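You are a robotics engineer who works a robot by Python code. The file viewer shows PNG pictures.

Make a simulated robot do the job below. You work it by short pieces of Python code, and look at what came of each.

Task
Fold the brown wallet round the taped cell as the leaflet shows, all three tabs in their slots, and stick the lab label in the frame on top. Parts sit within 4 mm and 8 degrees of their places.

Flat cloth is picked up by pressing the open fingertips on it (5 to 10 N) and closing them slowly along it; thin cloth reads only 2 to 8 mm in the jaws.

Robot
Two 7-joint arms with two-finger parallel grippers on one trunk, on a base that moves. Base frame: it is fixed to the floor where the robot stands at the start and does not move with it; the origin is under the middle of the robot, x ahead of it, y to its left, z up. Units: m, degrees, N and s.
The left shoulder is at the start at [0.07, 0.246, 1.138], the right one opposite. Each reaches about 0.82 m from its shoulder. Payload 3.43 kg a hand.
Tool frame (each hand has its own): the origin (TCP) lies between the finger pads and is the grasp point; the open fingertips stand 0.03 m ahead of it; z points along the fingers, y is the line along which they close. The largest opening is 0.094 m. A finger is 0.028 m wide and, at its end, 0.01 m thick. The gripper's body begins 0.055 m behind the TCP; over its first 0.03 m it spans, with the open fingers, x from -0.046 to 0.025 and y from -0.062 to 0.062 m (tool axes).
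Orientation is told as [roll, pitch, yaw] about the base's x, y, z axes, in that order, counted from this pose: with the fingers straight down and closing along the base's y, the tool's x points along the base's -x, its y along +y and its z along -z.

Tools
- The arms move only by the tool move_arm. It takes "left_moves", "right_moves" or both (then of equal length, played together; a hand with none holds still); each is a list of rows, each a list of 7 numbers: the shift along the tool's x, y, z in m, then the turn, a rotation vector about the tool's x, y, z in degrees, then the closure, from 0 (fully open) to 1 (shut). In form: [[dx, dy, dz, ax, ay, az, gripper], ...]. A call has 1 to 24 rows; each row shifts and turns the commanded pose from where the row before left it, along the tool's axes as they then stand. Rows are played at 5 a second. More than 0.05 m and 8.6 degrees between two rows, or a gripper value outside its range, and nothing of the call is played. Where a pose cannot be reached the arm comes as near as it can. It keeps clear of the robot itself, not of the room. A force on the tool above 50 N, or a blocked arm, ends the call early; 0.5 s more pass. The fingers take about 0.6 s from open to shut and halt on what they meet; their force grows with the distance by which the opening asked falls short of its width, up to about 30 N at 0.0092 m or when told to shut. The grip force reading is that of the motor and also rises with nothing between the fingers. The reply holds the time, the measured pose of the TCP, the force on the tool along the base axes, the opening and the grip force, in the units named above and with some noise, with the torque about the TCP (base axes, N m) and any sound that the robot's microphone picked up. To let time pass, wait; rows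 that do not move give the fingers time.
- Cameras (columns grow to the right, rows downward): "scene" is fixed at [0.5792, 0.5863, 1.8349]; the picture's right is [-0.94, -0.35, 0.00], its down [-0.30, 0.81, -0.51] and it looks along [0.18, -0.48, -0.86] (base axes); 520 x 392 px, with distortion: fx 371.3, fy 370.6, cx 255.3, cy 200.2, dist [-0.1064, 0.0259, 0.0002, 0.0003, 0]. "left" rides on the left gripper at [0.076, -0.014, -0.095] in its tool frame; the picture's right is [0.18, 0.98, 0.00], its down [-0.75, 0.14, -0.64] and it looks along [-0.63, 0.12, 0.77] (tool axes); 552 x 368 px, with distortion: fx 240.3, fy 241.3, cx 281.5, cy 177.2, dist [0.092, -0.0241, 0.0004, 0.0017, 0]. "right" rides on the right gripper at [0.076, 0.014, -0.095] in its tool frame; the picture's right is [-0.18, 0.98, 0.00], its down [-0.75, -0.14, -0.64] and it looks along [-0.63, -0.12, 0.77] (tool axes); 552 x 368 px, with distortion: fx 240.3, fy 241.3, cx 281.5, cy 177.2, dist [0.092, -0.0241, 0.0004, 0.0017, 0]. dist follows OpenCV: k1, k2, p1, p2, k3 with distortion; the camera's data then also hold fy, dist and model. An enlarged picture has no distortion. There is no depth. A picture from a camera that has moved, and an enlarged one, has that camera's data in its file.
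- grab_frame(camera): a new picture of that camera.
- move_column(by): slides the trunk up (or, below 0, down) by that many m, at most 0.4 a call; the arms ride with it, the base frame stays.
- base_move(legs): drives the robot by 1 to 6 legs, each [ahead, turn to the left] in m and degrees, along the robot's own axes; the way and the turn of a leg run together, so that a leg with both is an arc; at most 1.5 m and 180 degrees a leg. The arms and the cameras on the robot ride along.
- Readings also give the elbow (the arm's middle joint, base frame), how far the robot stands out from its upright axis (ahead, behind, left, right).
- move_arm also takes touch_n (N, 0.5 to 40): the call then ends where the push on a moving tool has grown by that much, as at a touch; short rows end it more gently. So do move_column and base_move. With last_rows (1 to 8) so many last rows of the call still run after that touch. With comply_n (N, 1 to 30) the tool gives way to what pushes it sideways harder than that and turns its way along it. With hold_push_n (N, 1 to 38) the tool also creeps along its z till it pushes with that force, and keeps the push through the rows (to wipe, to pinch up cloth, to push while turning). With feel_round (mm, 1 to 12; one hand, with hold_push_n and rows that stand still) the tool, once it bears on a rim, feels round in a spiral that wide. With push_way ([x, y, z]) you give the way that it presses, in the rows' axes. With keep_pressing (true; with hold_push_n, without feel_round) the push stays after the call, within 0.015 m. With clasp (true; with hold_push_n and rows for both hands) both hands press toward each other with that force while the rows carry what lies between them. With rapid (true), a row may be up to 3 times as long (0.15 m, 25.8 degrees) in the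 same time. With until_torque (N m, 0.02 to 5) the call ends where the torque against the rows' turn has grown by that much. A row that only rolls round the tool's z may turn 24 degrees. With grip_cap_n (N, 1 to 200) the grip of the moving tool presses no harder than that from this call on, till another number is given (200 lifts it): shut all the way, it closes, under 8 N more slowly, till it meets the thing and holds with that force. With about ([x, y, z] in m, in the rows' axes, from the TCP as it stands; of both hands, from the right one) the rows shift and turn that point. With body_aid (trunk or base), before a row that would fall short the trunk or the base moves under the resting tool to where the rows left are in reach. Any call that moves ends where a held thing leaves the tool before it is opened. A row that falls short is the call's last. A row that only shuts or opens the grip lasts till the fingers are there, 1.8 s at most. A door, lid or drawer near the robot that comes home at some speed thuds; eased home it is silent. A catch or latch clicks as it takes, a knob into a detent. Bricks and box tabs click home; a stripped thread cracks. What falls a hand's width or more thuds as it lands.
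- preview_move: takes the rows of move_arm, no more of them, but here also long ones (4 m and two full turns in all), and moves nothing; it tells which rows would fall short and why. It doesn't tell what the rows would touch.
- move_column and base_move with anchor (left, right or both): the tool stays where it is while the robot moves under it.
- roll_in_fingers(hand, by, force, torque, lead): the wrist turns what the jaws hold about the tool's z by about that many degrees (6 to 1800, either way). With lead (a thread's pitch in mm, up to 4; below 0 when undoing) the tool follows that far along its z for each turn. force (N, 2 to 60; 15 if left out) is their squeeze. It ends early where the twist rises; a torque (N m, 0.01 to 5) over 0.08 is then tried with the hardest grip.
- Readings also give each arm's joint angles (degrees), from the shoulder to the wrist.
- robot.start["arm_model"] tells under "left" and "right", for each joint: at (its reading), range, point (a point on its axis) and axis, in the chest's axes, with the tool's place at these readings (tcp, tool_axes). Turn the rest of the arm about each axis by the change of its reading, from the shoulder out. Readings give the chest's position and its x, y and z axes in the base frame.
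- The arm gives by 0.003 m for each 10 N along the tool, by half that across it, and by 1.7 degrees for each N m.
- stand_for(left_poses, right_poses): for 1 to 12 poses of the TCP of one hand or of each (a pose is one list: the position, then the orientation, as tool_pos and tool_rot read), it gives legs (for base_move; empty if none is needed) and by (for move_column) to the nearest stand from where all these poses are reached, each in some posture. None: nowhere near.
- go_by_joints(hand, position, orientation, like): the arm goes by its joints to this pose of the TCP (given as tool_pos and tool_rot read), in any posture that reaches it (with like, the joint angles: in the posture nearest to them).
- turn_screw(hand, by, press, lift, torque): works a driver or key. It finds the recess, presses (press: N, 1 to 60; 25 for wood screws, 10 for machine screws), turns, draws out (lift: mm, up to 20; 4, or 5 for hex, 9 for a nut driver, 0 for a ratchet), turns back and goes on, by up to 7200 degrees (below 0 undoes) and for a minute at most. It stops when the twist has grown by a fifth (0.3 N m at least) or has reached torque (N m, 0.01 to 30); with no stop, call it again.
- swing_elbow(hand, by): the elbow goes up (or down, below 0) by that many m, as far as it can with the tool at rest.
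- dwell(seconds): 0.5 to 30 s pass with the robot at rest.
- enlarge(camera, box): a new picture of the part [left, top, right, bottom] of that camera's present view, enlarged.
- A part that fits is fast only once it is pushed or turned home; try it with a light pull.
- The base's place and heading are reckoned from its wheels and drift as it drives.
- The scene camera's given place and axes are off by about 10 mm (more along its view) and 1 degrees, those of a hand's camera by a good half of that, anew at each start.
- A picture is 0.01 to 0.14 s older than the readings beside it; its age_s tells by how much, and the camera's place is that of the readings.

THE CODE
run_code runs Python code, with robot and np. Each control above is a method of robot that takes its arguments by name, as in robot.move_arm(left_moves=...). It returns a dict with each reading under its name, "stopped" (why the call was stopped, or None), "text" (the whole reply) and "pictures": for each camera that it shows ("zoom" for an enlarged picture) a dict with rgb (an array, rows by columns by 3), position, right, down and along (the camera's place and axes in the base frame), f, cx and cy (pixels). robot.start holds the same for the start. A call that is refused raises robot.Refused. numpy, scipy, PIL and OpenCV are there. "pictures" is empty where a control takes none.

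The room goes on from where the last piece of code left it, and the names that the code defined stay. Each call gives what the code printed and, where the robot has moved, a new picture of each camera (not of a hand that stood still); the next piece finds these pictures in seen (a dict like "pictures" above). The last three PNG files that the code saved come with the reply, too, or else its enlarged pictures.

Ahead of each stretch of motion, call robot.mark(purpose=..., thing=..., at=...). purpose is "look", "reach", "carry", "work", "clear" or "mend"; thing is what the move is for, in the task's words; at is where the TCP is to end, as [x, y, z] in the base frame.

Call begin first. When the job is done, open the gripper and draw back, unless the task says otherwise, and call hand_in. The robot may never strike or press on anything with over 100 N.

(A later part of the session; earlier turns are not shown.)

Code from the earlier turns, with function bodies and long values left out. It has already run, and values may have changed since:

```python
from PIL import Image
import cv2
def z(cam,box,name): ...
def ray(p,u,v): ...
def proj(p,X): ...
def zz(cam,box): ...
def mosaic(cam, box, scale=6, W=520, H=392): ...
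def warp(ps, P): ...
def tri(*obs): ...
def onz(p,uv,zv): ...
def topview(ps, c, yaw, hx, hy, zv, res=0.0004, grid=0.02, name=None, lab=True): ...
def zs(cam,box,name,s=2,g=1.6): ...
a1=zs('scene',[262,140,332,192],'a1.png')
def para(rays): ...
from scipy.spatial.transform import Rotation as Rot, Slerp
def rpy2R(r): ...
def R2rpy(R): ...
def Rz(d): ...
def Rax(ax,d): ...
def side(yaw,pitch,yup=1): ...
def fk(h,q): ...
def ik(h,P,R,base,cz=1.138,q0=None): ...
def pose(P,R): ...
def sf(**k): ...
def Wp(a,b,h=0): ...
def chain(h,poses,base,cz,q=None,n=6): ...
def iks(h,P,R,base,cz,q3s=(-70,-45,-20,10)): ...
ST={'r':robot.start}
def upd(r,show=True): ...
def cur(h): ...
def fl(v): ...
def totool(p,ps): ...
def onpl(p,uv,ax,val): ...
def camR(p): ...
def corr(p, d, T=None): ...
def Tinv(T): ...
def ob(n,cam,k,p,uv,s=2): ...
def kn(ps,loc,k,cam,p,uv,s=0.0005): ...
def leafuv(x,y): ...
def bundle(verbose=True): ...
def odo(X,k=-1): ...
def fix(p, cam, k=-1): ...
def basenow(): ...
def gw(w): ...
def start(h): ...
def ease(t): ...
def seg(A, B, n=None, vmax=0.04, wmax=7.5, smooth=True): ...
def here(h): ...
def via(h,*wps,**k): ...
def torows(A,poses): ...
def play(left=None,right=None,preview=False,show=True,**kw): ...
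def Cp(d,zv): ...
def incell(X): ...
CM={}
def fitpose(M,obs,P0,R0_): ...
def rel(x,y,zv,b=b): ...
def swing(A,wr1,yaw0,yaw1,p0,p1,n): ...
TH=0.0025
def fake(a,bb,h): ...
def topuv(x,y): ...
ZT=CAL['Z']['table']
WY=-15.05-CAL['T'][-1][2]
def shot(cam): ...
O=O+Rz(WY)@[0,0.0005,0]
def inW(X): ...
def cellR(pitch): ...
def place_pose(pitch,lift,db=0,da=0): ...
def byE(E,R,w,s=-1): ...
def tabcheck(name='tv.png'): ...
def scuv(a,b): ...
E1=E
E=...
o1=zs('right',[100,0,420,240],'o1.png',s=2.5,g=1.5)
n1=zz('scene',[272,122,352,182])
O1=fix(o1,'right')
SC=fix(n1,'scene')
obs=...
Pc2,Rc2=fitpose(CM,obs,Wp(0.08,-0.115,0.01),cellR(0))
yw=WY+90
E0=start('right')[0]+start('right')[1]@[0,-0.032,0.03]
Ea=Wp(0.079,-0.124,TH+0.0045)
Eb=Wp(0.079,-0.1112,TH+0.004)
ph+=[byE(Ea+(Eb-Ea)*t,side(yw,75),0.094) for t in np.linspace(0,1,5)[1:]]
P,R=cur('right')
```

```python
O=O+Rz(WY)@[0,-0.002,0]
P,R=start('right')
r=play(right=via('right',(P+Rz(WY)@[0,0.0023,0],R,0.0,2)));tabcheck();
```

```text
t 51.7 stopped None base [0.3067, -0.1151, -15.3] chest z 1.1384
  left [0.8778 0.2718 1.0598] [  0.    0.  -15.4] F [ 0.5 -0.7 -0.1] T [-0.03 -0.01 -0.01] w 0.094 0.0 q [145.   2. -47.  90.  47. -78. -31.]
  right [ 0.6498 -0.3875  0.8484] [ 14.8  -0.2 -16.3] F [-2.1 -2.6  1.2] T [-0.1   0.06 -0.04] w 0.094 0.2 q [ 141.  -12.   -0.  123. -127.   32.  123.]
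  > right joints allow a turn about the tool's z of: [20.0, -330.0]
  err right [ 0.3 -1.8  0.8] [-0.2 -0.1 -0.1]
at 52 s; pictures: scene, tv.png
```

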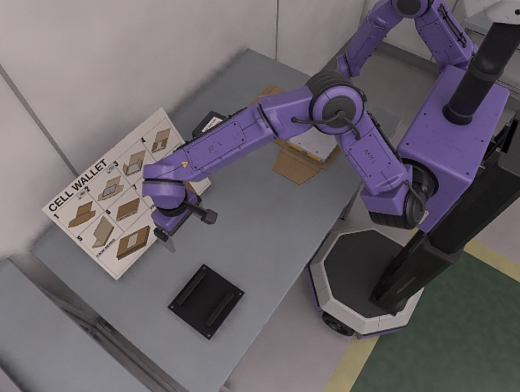

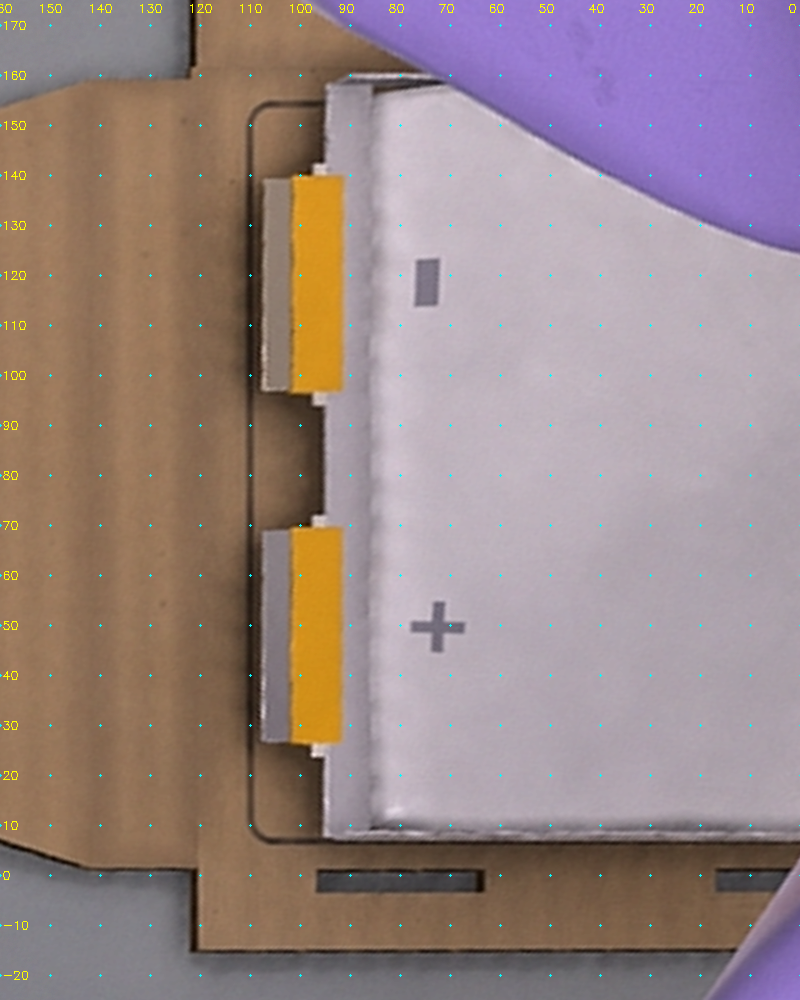

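```python
def flap_pose(h,bb,hh,pitch,w,a=0.0805):
    if h=='right': return byE(Wp(a,-bb,hh),side(WY+90,pitch),w,-1)
    return byE(Wp(a,bb,hh),side(WY+90,180-pitch),w,1)
def Eof(h):
    P,R=cur(h);return inW(P+R@[0,(1 if h=='left' else -1)*ST['r'][h+'_gripper_width']/2,0.03])*1000
def bez(A,ctrl,B,n):
    pts=[A[0]]+[np.array(c) for c in ctrl]+[B[0]];sl=Slerp([0,1],Rot.from_matrix([A[1],B[1]]));out=[]
    for t in np.linspace(0,1,n+1)[1:]:
        t=min(1,ease(t));q=list(pts)
        while len(q)>1: q=[a+(b-a)*t for a,b in zip(q,q[1:])]
        out.append((q[0],sl(t).as_matrix(),A[2]+(B[2]-A[2])*t))
    return out
def maxstep(h,ps): r=np.array(torows(start(h),ps));return np.linalg.norm(r[:,:3],axis=1).max().round(3),np.linalg.norm(r[:,3:6],axis=1).max().round(1)
BR=flap_pose('right',0.227,0.007,87,0.094);BL=flap_pose('left',0.227,0.007,87,0.094)
up=np.array([0,0,1.])
pR=bez(here('right'),[here('right')[0]+0.03*up+Rz(WY)@[0,-0.02,0],BR[0]+0.03*up],BR,18)
pLf=bez(here('left'),[BL[0]+0.14*up],BL,18)
print(maxstep('left',pLf),maxstep('right',pR))
fold=lambda h:[flap_pose(h,*x) for x in [(0.215,0.03,80,.094),(0.2,0.06,70,.08),(0.17,0.08,62,.06),(0.13,0.085,60,.045),(0.09,0.06,60,.04),(0.065,0.025,60,.03)]]
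print(robot.preview_move(left_moves=torows(start('left'),pLf[2::3]+fold('left')),right_moves=torows(start('right'),pR[2::3]+fold('right')))['text'])
```

```text
(np.float64(0.043), np.float64(0.2)) (np.float64(0.011), np.float64(0.8))
every row is in reach
at 52 s; pictures: scene
```

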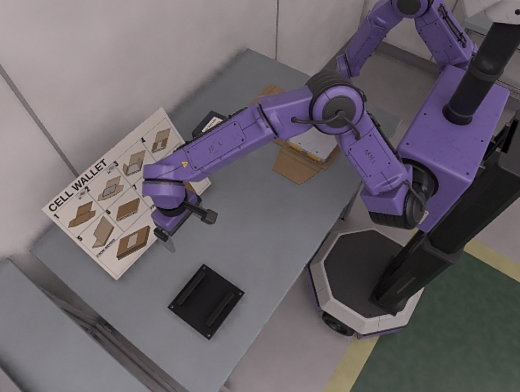

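```python
robot.mark(purpose='reach',thing='side flaps of the brown wallet',at=fl(BR[0]))
r=play(left=pLf,right=pR);print(Eof('left'),Eof('right'))
def hv(name='tv.png',hx=(-0.03,0.2),hy=(-0.25,0.25),zv=None,res=0.00036,cams=('left','right')):
    zv=ZT+TH if zv is None else zv
    ims=[topview([fix(zz(c,[0,0,552,368]),c)] if c!='scene' else [fix(zz(c,[240,85,370,190]),c)],O[:2],WY,hx,hy,zv,res=res) for c in cams]
    Image.fromarray(np.vstack(ims)).save(name)
hv()
```

```text
t 56.0 stopped None base [0.3067, -0.1151, -15.3] chest z 1.1384
  left [ 0.7207 -0.1463  0.8394] [ -3.1   0.  -16.2] F [-0.7 -0.1 -0.8] T [0.05 0.03 0.02] w 0.094 0.0 q [139. -16.  19. 114.  10. -24.  26.]
  right [ 0.6196 -0.4949  0.8401] [  2.9  -0.1 -16.2] F [ 0.8 -0.3  0.2] T [-0.03  0.    0.  ] w 0.0939 0.0 q [ 137.  -12.  -14.  122. -134.   30.  120.]
  > left joints allow a turn about the tool's z of: [270.0, 0.0]
  > right joints allow a turn about the tool's z of: [20.0, -320.0]
  err left [-0.2 -1.1 -0. ] [-0.1  0.  -0. ]
  err right [ 0.  -0.8  0.7] [-0.1 -0.1 -0. ]
[ 80.6023 225.8343   6.9135] [  80.7964 -227.811     7.7744]
at 56 s; pictures: scene, right, left, tv.png
```

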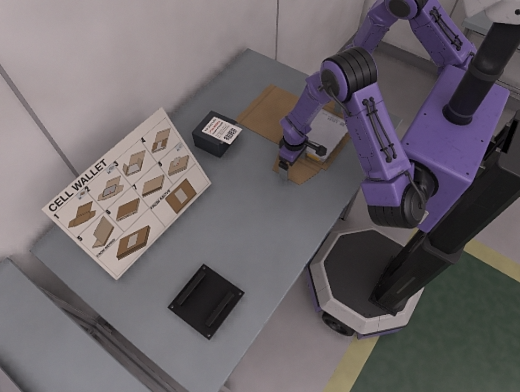

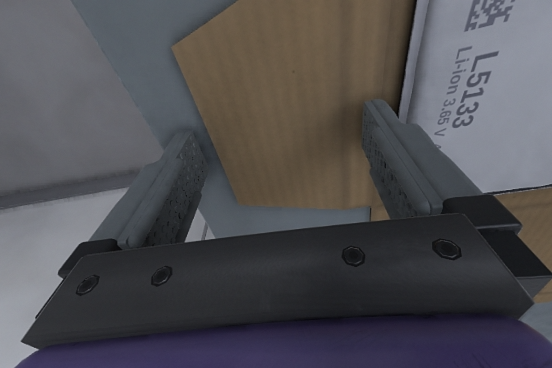

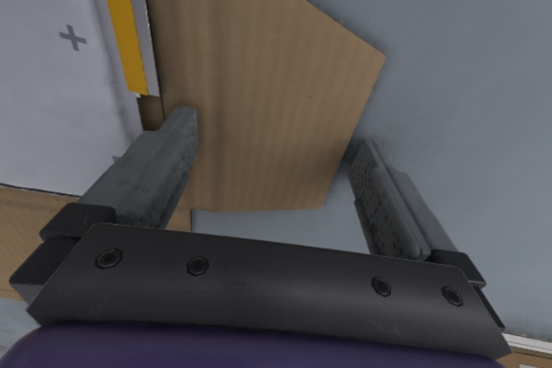

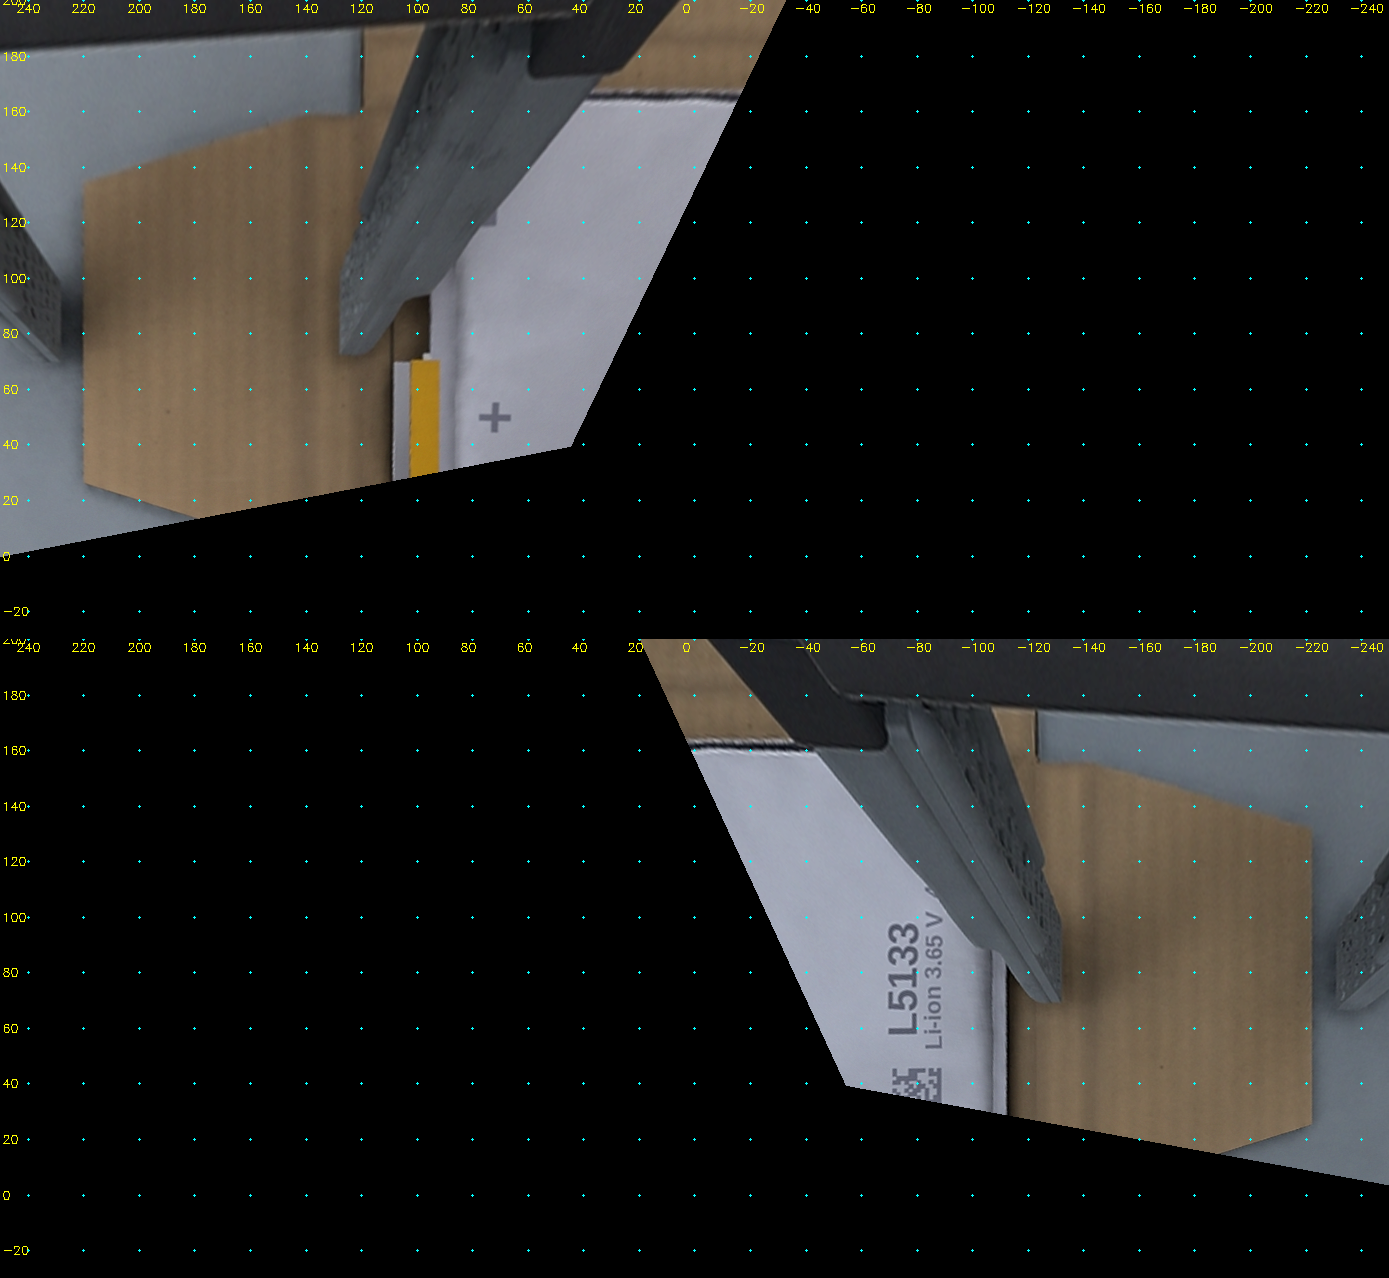

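```python
pl_=via('left',(*flap_pose('left',0.2245,-0.0005,87,0.094),3));pr_=via('right',(*flap_pose('right',0.225,-0.0012,87,0.094),3))
r=play(left=pl_+pl_[-1:]*2,right=pr_+pr_[-1:]*2);print(Eof('left'),Eof('right'))
zs('left',[320,110,440,230],'zl.png',g=2);zs('right',[140,105,260,225],'zr.png',g=2);
```

```text
t 57.1 stopped None base [0.3067, -0.1151, -15.3] chest z 1.1385
  left [ 0.721  -0.1479  0.8329] [ -2.7   0.1 -16. ] F [-1.4 -1.   4.8] T [ 0.22 -0.04  0.02] w 0.0939 0.1 q [137. -16.  19. 113.  10. -24.  26.]
  right [ 0.6207 -0.4936  0.8336] [  2.7   0.  -16.2] F [-0.2 -0.5  5.4] T [-0.22  0.09  0.01] w 0.0939 0.1 q [ 136.  -12.  -13.  122. -133.   30.  120.]
  > left joints allow a turn about the tool's z of: [270.0, 0.0]
  > right joints allow a turn about the tool's z of: [30.0, -320.0]
  err left [ 0.8 -0.3  1. ] [0.3 0.  0.2]
  err right [ 0.6 -1.5  2.4] [-0.3  0.1 -0. ]
[ 81.1218 224.5569   0.733 ] [  81.4337 -226.3684    1.4329]
at 57 s; pictures: scene, right, left, zl.png, zr.png
```

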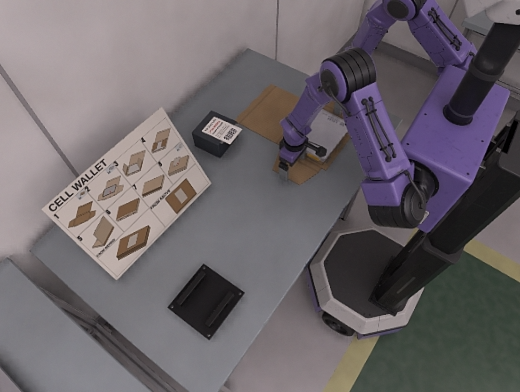

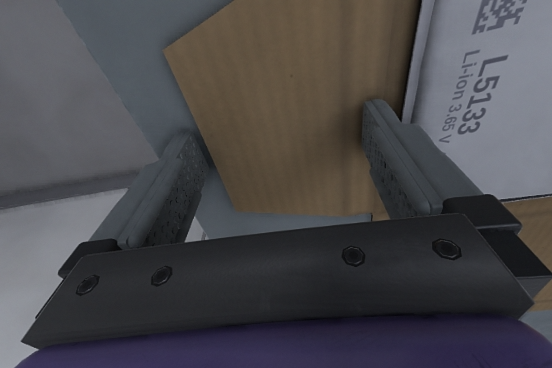

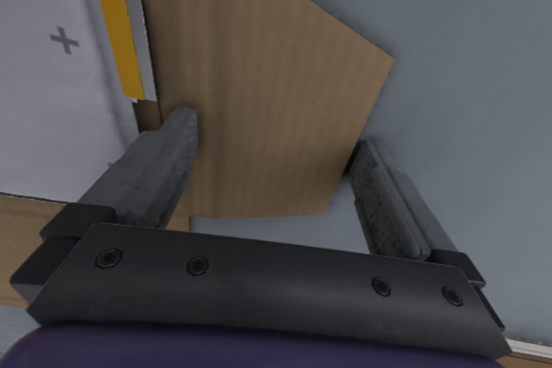

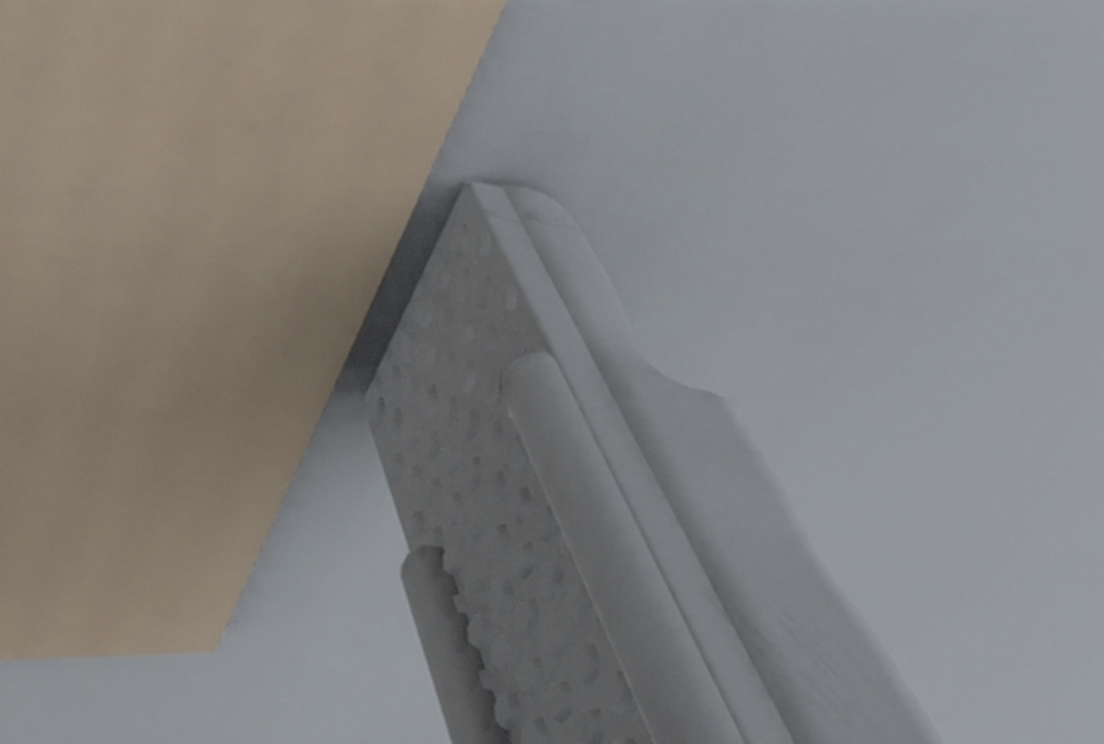

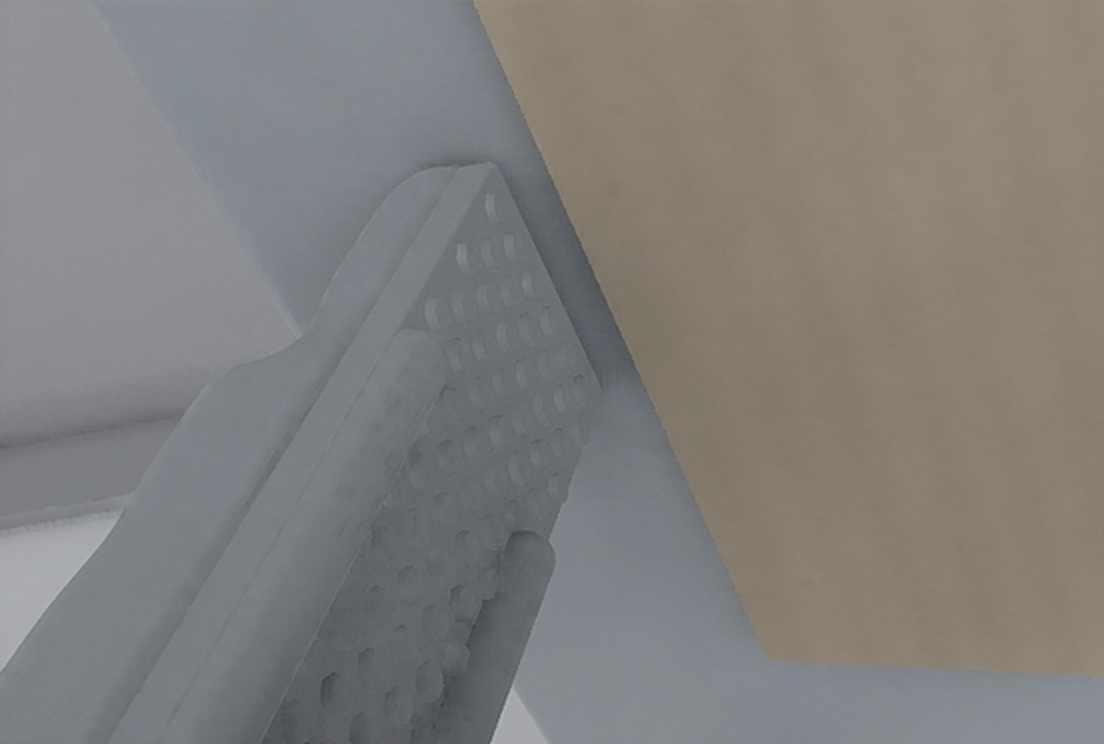

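```python
Wl,Tl=0.0205,0.0805
def tipbh(p1,p2,e=0.0):
    a1_,a2_=np.radians(p1),np.radians(p1+p2)
    return 0.120+Wl*np.cos(a1_)+(Tl-e)*np.cos(a2_),Wl*np.sin(a1_)+(Tl-e)*np.sin(a2_)
def lift(h,h0):
    ps=[flap_pose(h,0.222,h0+0.0005,87,0.094),flap_pose(h,0.2195,h0+0.0007,87,0.094),flap_pose(h,0.2193,h0+0.0007,87,0.094)]
    for ph_,pt in [(1,87),(2.5,86),(4.5,84),(7,81),(10,78),(13,75),(16,72)]:
        ps.append(flap_pose(h,*tipbh(ph_,ph_,0.0022),pt,0.094))
    return ps
robot.mark(purpose='work',thing='side flaps of the brown wallet',at=fl(flap_pose('right',0.065,0.025,60,.03)[0]))
r=play(left=lift('left',-0.0005),right=lift('right',-0.0012));print(Eof('left'),Eof('right'))
zs('scene',[262,110,352,192],'zs.png',g=1.6);
```

```text
t 59.9 stopped None base [0.3067, -0.1151, -15.3] chest z 1.1383
  left [ 0.7189 -0.1553  0.8895] [-18.1   0.1 -16. ] F [-0.7  0.  -0.1] T [0.   0.02 0.  ] w 0.094 0.1 q [142.   4.  22. 119.   9. -24.  18.]
  right [ 0.6216 -0.484   0.8906] [ 17.9  -0.2 -16.3] F [-0.5 -0.7 -0.2] T [ 0.02  0.   -0.01] w 0.0939 0.0 q [ 146.   -2.  -16.  124. -142.   44.  114.]
  > left joints allow a turn about the tool's z of: [260.0, -130.0]
  > right joints allow a turn about the tool's z of: [60.0, -300.0]
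  err left [ 1.   0.4 -0.7] [-0.1  0.1  0.2]
  err right [-1.  -0.5  0.4] [-0.2 -0.2 -0.1]
[ 81.1847 206.7341  46.3941] [  79.7092 -206.8705   47.6333]
at 60 s; pictures: scene, right, left, zs.png
```

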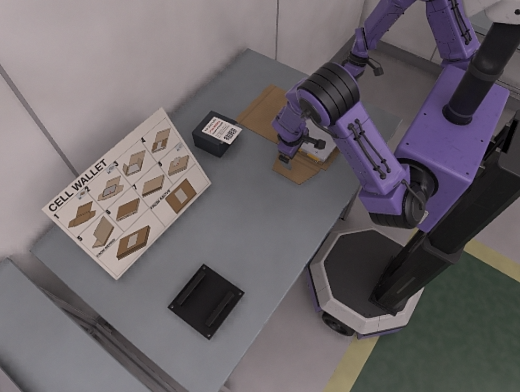

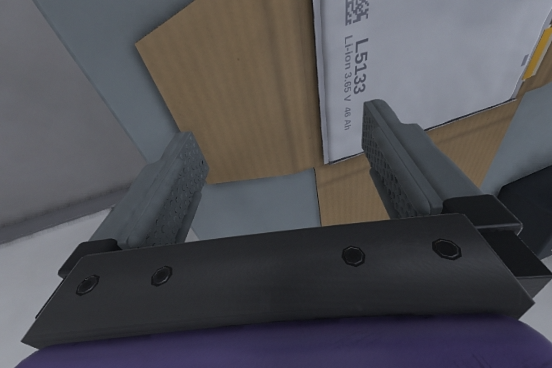

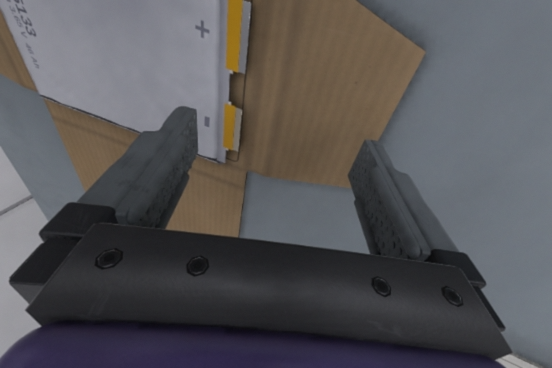

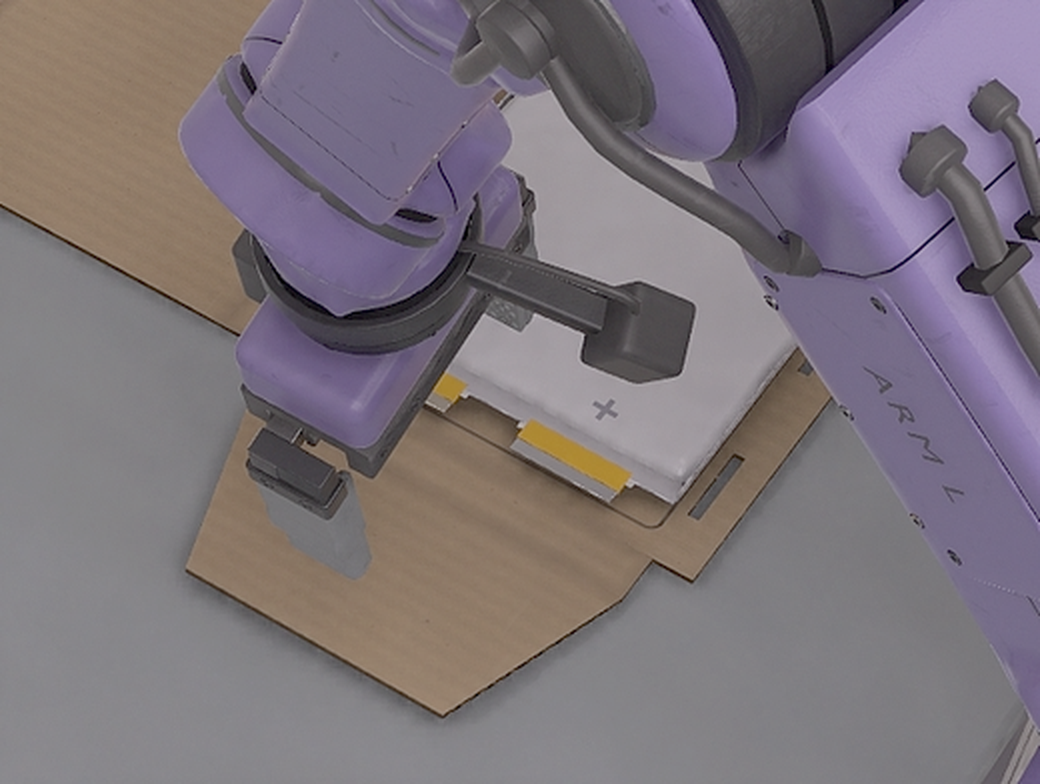

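```python
u1=zs('scene',[262,140,332,192],'u1.png');u2=zs('left',[230,0,450,200],'u2.png',g=2);u3=zs('right',[120,0,340,200],'u3.png',g=2)
```

```text
at 60 s; pictures: u1.png, u2.png, u3.png
```

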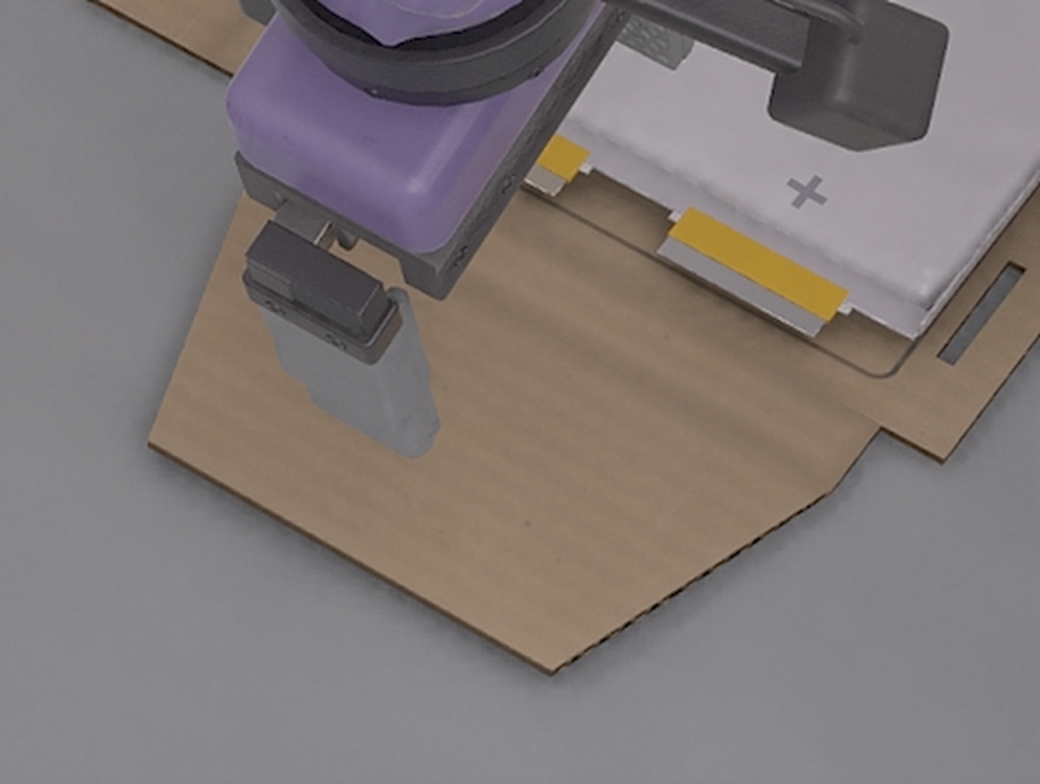

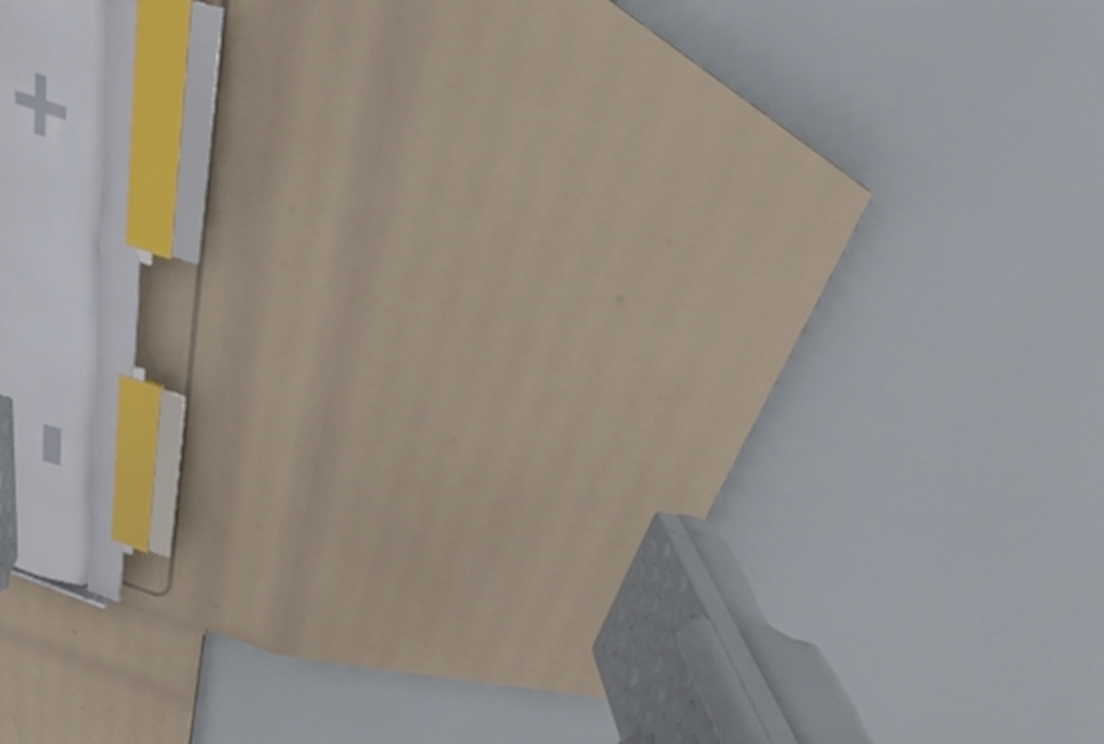

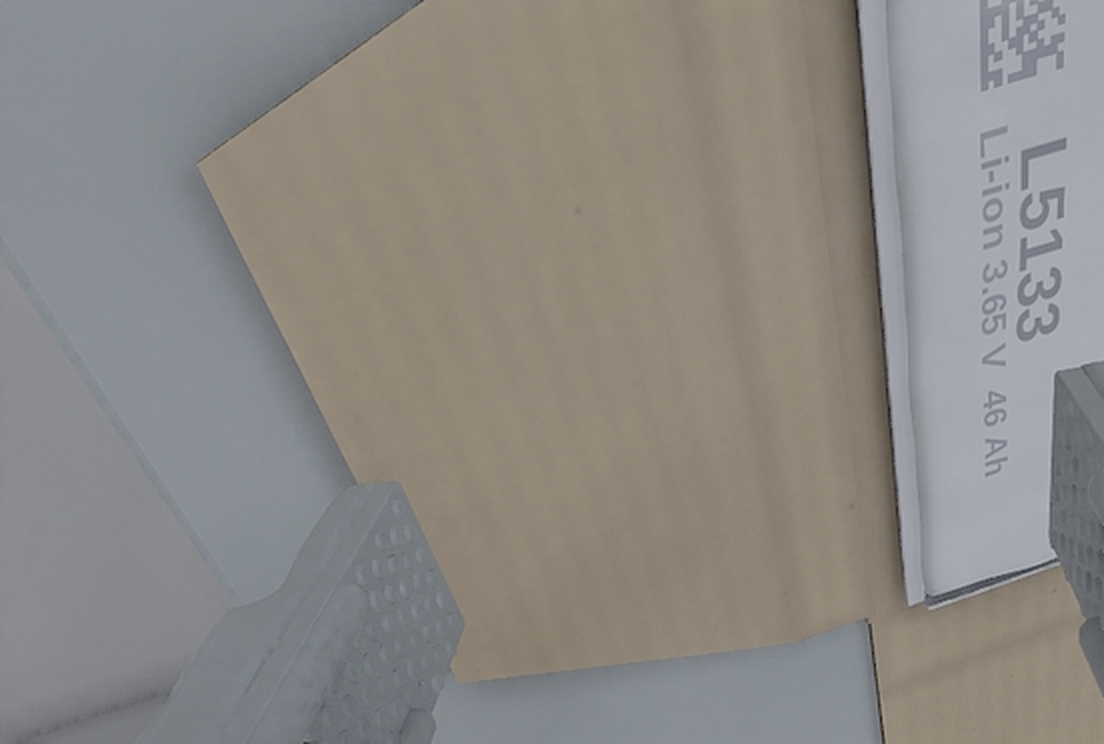

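```python
def toW(p):
    q=dict(p);q['position']=inW(p['position'])
    for k in ('right','down','along'): q[k]=Rz(-WY)@p[k]
    return q
def ona(p,cam,uv,ax,val): return onpl(toW(fix(p,cam)),uv,ax,val)*1000
print('L scene',ona(u1,'scene',(553,670),0,0.0265),ona(u1,'scene',(148,442),0,0.1345),ona(u1,'scene',(553,670),1,0.2212),'ledge',ona(u1,'scene',(944,459),2,TH),ona(a1,'scene',(943,461),2,TH),ona(a1,'scene',(549,680),2,TH))
print('L hand',ona(u2,'left',(872,193),1,0.2205),ona(u2,'left',(207,631),2,TH),inW(tri((fix(u2,'left'),(872,193)),(fix(u1,'scene'),(553,670)))[0])*1000)
print('R hand',ona(u3,'right',(197,164),1,-0.2215),ona(u3,'right',(459,683),1,-0.2215),ona(u3,'right',(459,683),0,0.1335),ona(u3,'right',(868,619),2,TH),ona(u3,'right',(800,641),2,TH))
```

```text
L scene [ 26.5    221.4868   4.8488] [134.5    221.8192   4.1546] [ 26.6312 221.2      4.3674] ledge [-14.718  121.2568   2.5   ] [-14.8115 121.8636   2.5   ] [ 26.4579 222.8189   2.5   ]
L hand [ 25.8252 220.5      5.5564] [158.922  121.5887   2.5   ] [ 26.3872 220.8958   3.9124]
R hand [  28.4428 -221.5      -2.7485] [ 140.4756 -221.5      -2.1814] [ 133.5    -219.5739    7.4831] [ 159.7549 -120.8839    2.5   ] [ 159.1424 -139.7062    2.5   ]
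at 60 s; pictures: none, as the robot has not moved
```

```python
robot.mark(purpose='mend',thing='side flaps of the brown wallet',at=fl(flap_pose('right',0.225,0,86,.094)[0]))
def down(h,h0): 
    B=flap_pose(h,0.2255,h0,84,0.094);return bez(here(h),[flap_pose(h,0.230,0.03,80,0.094)[0]],B,6)
r=play(left=down('left',0.0007),right=down('right',0.0002));print(Eof('left'),Eof('right'))
def lift2(h,h0): return [flap_pose(h,b_,h_,p_,0.094) for b_,h_,p_ in [(0.222,h0,84),(0.2198,h0,84),(0.219,0.004,78),(0.2176,0.011,70),(0.2149,0.020,62),(0.2106,0.030,55),(0.203,0.040,52)]]
if max(abs(r['left_contact_force'][2]),abs(r['right_contact_force'][2]))<9 and Eof('left')[2]<2.2 and Eof('right')[2]<3:
    r=play(left=lift2('left',0.0009),right=lift2('right',0.0005));print(Eof('left'),Eof('right'))
zs('scene',[262,110,352,192],'zs.png',g=1.6);
```

```text
t 61.5 stopped None base [0.3067, -0.1151, -15.3] chest z 1.1389
  left [ 0.7232 -0.1445  0.8355] [ -6.    0.  -16.1] F [ 1.8 -0.5  3.2] T [ 0.15 -0.09 -0.04] w 0.094 0.1 q [137. -12.  19. 115.   9. -22.  23.]
  right [ 0.6196 -0.4945  0.8364] [  6.   -0.4 -16.1] F [ 1.5 -0.9  2.9] T [-0.12  0.03  0.07] w 0.0939 0.1 q [ 137.   -7.  -13.  122. -135.   30.  119.]
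  > left joints allow a turn about the tool's z of: [270.0, -30.0]
  > right joints allow a turn about the tool's z of: [40.0, -310.0]
  err left [2.2 0.5 0.1] [ 0.  -0.   0.1]
  err right [ 0.1 -0.2  1.5] [-0.1 -0.4  0.1]
[ 82.4248 226.558    0.7628] [  80.9471 -225.6113    1.6689]
t 63.6 stopped None base [0.3067, -0.1151, -15.3] chest z 1.1392
  left [ 0.7242 -0.1418  0.8933] [-38.    0.  -16.1] F [0.6 0.3 0.4] T [ 0.01 -0.01  0.  ] w 0.094 0.1 q [132.  31.  24. 121.   4. -23.   2.]
  right [ 0.6192 -0.4964  0.8931] [ 37.8  -0.1 -16.4] F [ 1.  -1.6 -0.3] T [-0.02  0.05 -0.03] w 0.094 0.0 q [ 142.   15.  -20.  117. -148.   60.   99.]
  > left joints allow a turn about the tool's z of: [240.0, -210.0]
  > right joints allow a turn about the tool's z of: [100.0, -280.0]
  err left [2.5 0.7 0.7] [-0.   0.   0.1]
  err right [0.4 0.3 0.5] [-0.2 -0.  -0.2]
[ 82.6739 204.3898  40.7349] [  80.8023 -202.7412   40.6001]
at 64 s; pictures: scene, right, left, zs.png
```

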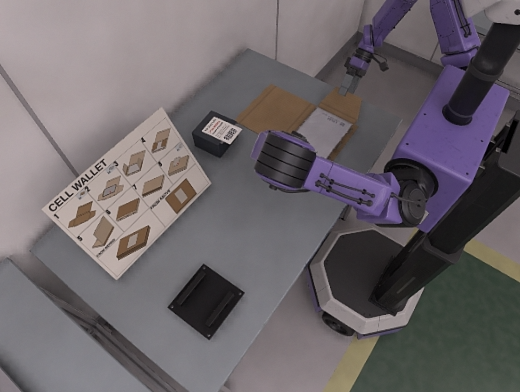

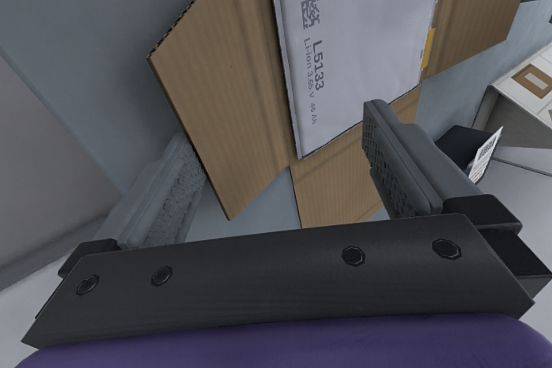

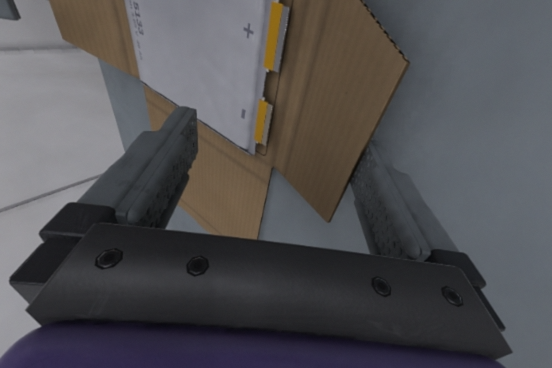

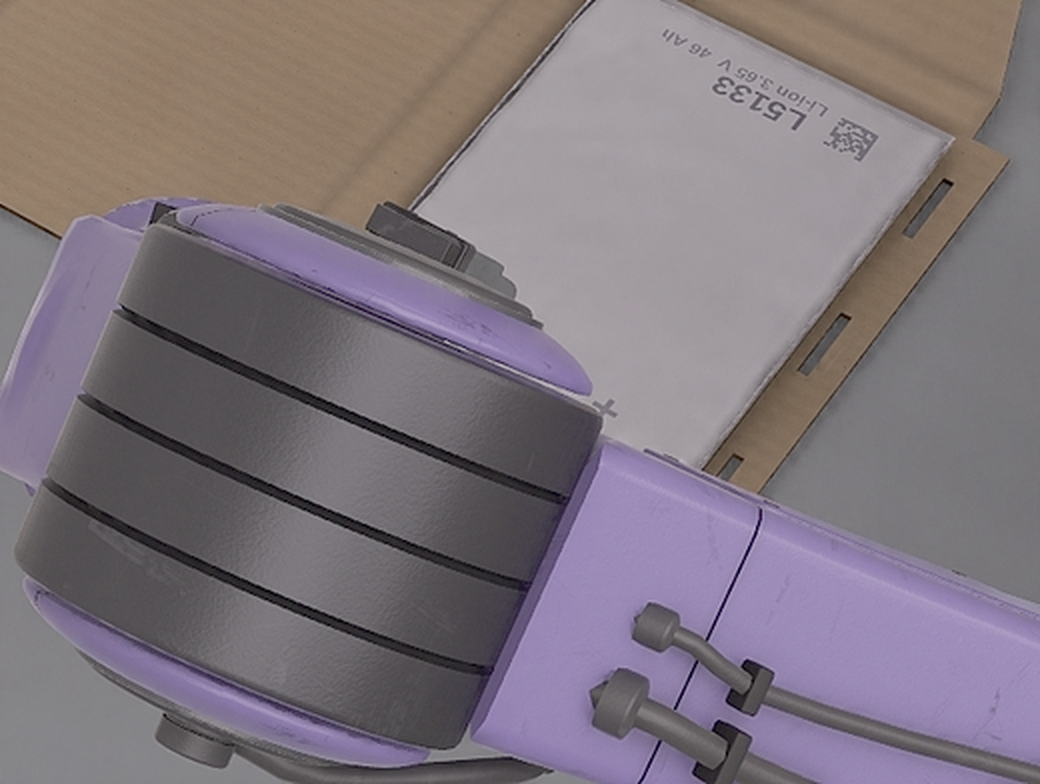

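```python
def wallet_lines(L_=(0,0),R_=(0,0),lid=(0,0,0)):
    ls=[];h0=TH
    ls.append([(-.0148,.12,h0),(-.0148,-.12,h0),(.161,-.12,h0),(.161,.12,h0),(-.0148,.12,h0)])
    for c in (-.0793,0,.0793): ls.append([(-.003,c-.0167,h0),(.0015,c-.0167,h0),(.0015,c+.0167,h0),(-.003,c+.0167,h0),(-.003,c-.0167,h0)])
    for s,(p1,p2) in ((1,L_),(-1,R_)):
        b1,h1_=tipbh(p1,p2,Tl);b2,h2=tipbh(p1,p2)
        ls.append([(.0017,s*.12,h0),(.0017,s*b1,h0+h1_),(.0265,s*b2,h0+h2),(.1345,s*b2,h0+h2),(.1593,s*b1,h0+h1_),(.1593,s*.12,h0)])
        ls.append([(.0017,s*b1,h0+h1_),(.1593,s*b1,h0+h1_)])
    a,hh,an=.161,h0,0
    for Ln,p in zip((.025,.1625,.0235),lid):
        an+=np.radians(p);a2_,h2=a+Ln*np.cos(an),hh+Ln*np.sin(an)
        ls.append([(a,.12,hh),(a2_,.12,h2),(a2_,-.12,h2),(a,-.12,hh)]);a,hh=a2_,h2
    return ls
def overlay(p,cam,ls,name,g=1.8):
    q=toW(fix(p,cam));im=np.ascontiguousarray(np.clip(255*(p['rgb']/255.)**(1/g),0,255).astype(np.uint8))
    for l in ls:
        l=np.array(l)
        for A,B in zip(l,l[1:]):
            pts=A+(B-A)*np.linspace(0,1,max(2,int(np.linalg.norm(B-A)/0.003)))[:,None];pts=pts[(pts-q['position'])@q['along']>0.02]
            for u in proj(q,pts) if len(pts) else []: cv2.circle(im,(int(round(u[0])),int(round(u[1]))),1,(255,0,0),-1)
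    Image.fromarray(im).save(name)
def look(cam,box,name,s=2,**k):
    p=zs(cam,box,'/tmp/x.png',s=s);overlay(p,cam,wallet_lines(**k),name);return p
u2=look('left',[160,0,480,240],'u2.png',L_=(15,15),R_=(15,15));u3=look('right',[90,0,410,240],'u3.png',L_=(15,15),R_=(15,15))
```

```text
at 64 s; pictures: u2.png, x.png, u3.png
```

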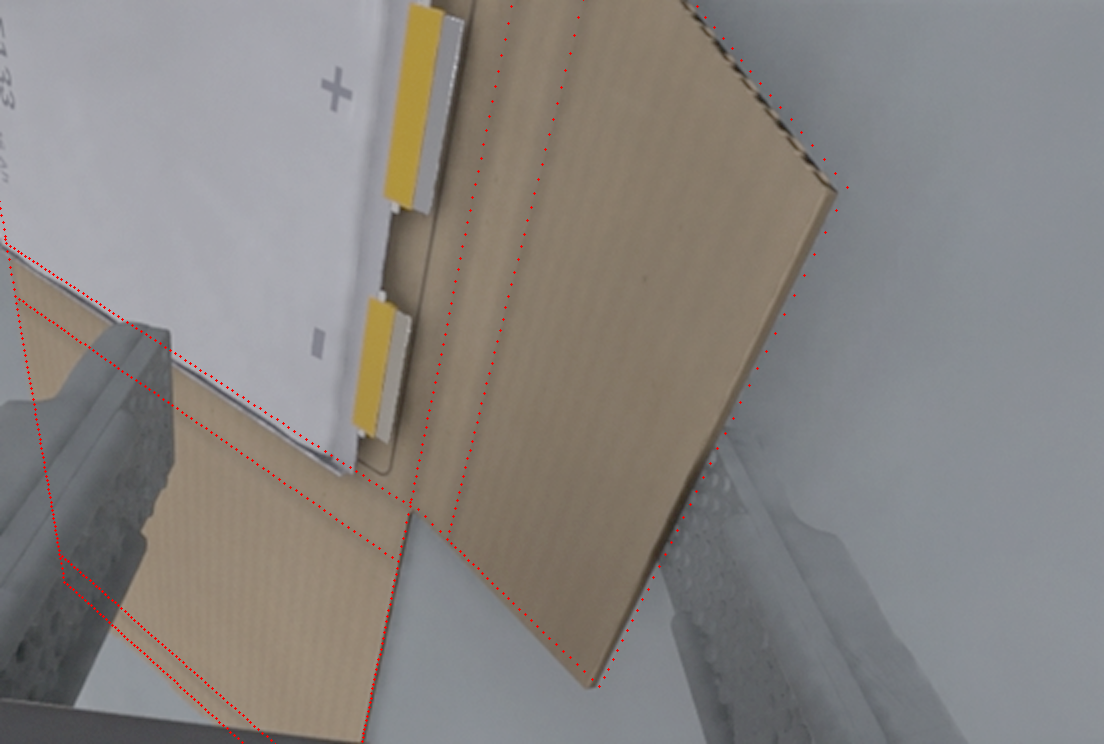

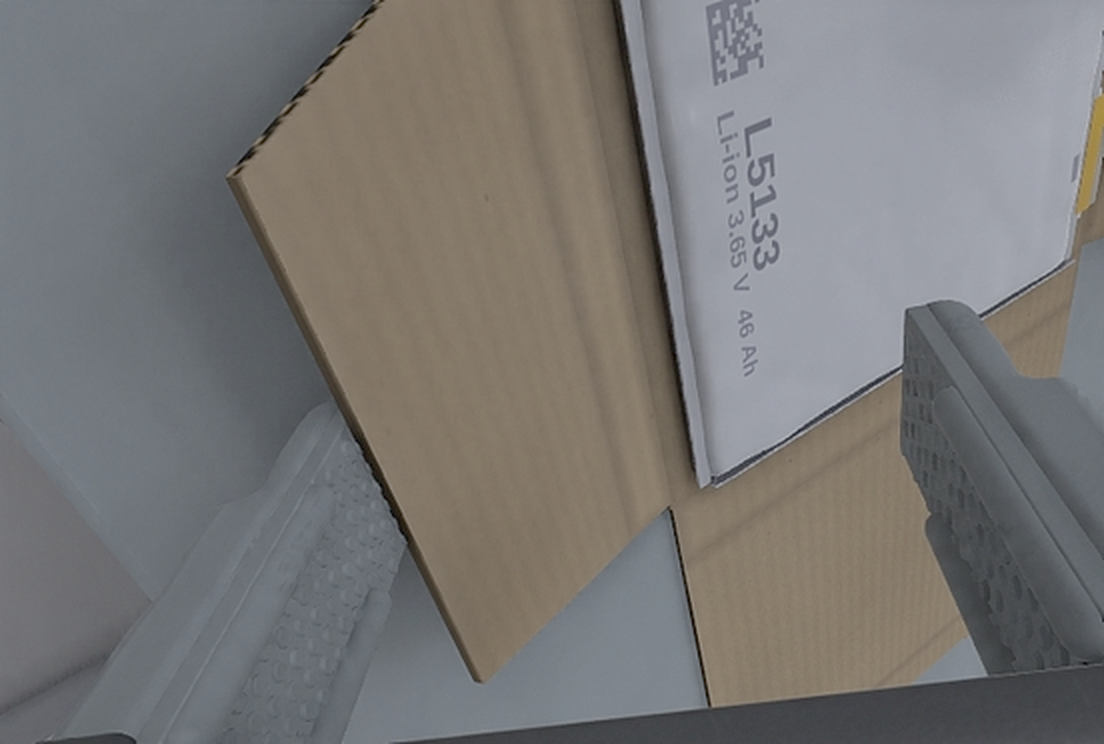

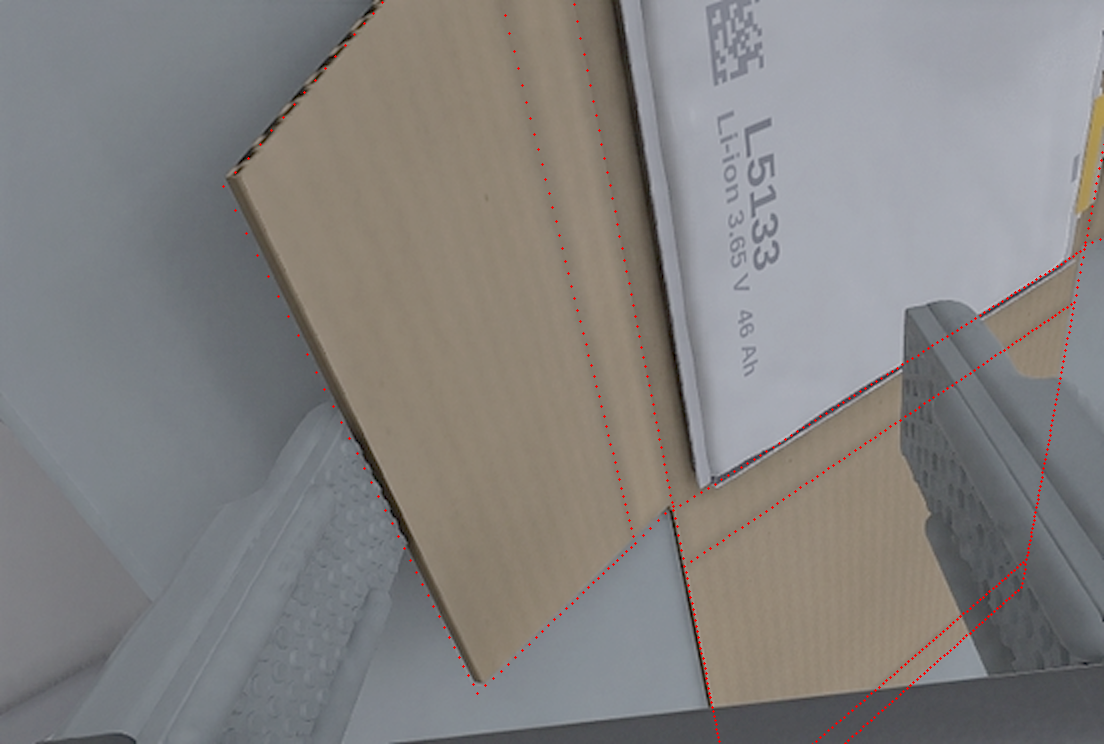

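```python
def Eflap(p1,p2,e):
    b_,h_=tipbh(p1,p2,e);th=np.radians(p1+p2);return b_-0.001+TH*np.sin(th),h_+TH-TH*np.cos(th)
robot.mark(purpose='work',thing='side flaps of the brown wallet',at=fl(flap_pose('right',0.065,0.025,60,.03)[0]))
seq=[(19,18,.010,52,.09),(25,22,.013,52,.085),(32,27,.016,53,.08),(39,32,.019,54,.075),(46,37,.021,55,.07),(53,42,.023,55,.065),(59,47,.025,55,.06)]
mk=lambda h,seq:[flap_pose(h,*Eflap(*s[:3]),s[3],s[4]) for s in seq]
print([np.round(Eflap(*s[:3]),3) for s in seq])
r=play(left=mk('left',seq),right=mk('right',seq));print(Eof('left'),Eof('right'))
def zq(cam,box,s=2):
    p=zz(cam,box);q=dict(p);q['f']=p['f']*s;q['cx']=(p['cx']+.5)*s-.5;q['cy']=(p['cy']+.5)*s-.5;q['rgb']=cv2.resize(p['rgb'],None,fx=s,fy=s,interpolation=cv2.INTER_CUBIC);return q
def look(cam,box,name,s=2,**k):
    p=zq(cam,box,s);overlay(p,cam,wallet_lines(**k),name);return p
k=dict(L_=(59,47),R_=(59,47))
u2=look('left',[80,0,440,240],'u2.png',**k);u3=look('right',[120,0,480,240],'u3.png',**k);u1=look('scene',[272,85,372,185],'u1.png',**k)
```

```text
[array([0.196, 0.05 ]), array([0.185, 0.059]), array([0.172, 0.067]), array([0.157, 0.073]), array([0.143, 0.076]), array([0.129, 0.076]), array([0.117, 0.074])]
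t 65.7 stopped None base [0.3067, -0.1151, -15.3] chest z 1.1385
  left [ 0.7038 -0.2152  0.9152] [-34.9  -0.2 -16.2] F [-0.9 -0.7 -0.2] T [ 0.    0.01 -0.03] w 0.0604 0.4 q [134.  16.  32. 118.   9. -19.  11.]
  right [ 0.6391 -0.4254  0.916 ] [ 34.9  -0.4 -16.2] F [-0.6 -0.6 -0.2] T [ 0.    0.01 -0.01] w 0.0603 0.3 q [ 147.    3.  -12.  124. -138.   56.  105.]
  > left joints allow a turn about the tool's z of: [250.0, -200.0]
  > right joints allow a turn about the tool's z of: [80.0, -300.0]
  err left [ 3.1 -0.5 -0.7] [ 0.  -0.2 -0. ]
  err right [-0.7 -0.8  0.1] [-0.2 -0.4 -0. ]
[ 83.7342 117.2503  73.3282] [  80.376  -117.8213   74.1575]
at 66 s; pictures: scene, right, left, u2.png, u3.png, u1.png
```

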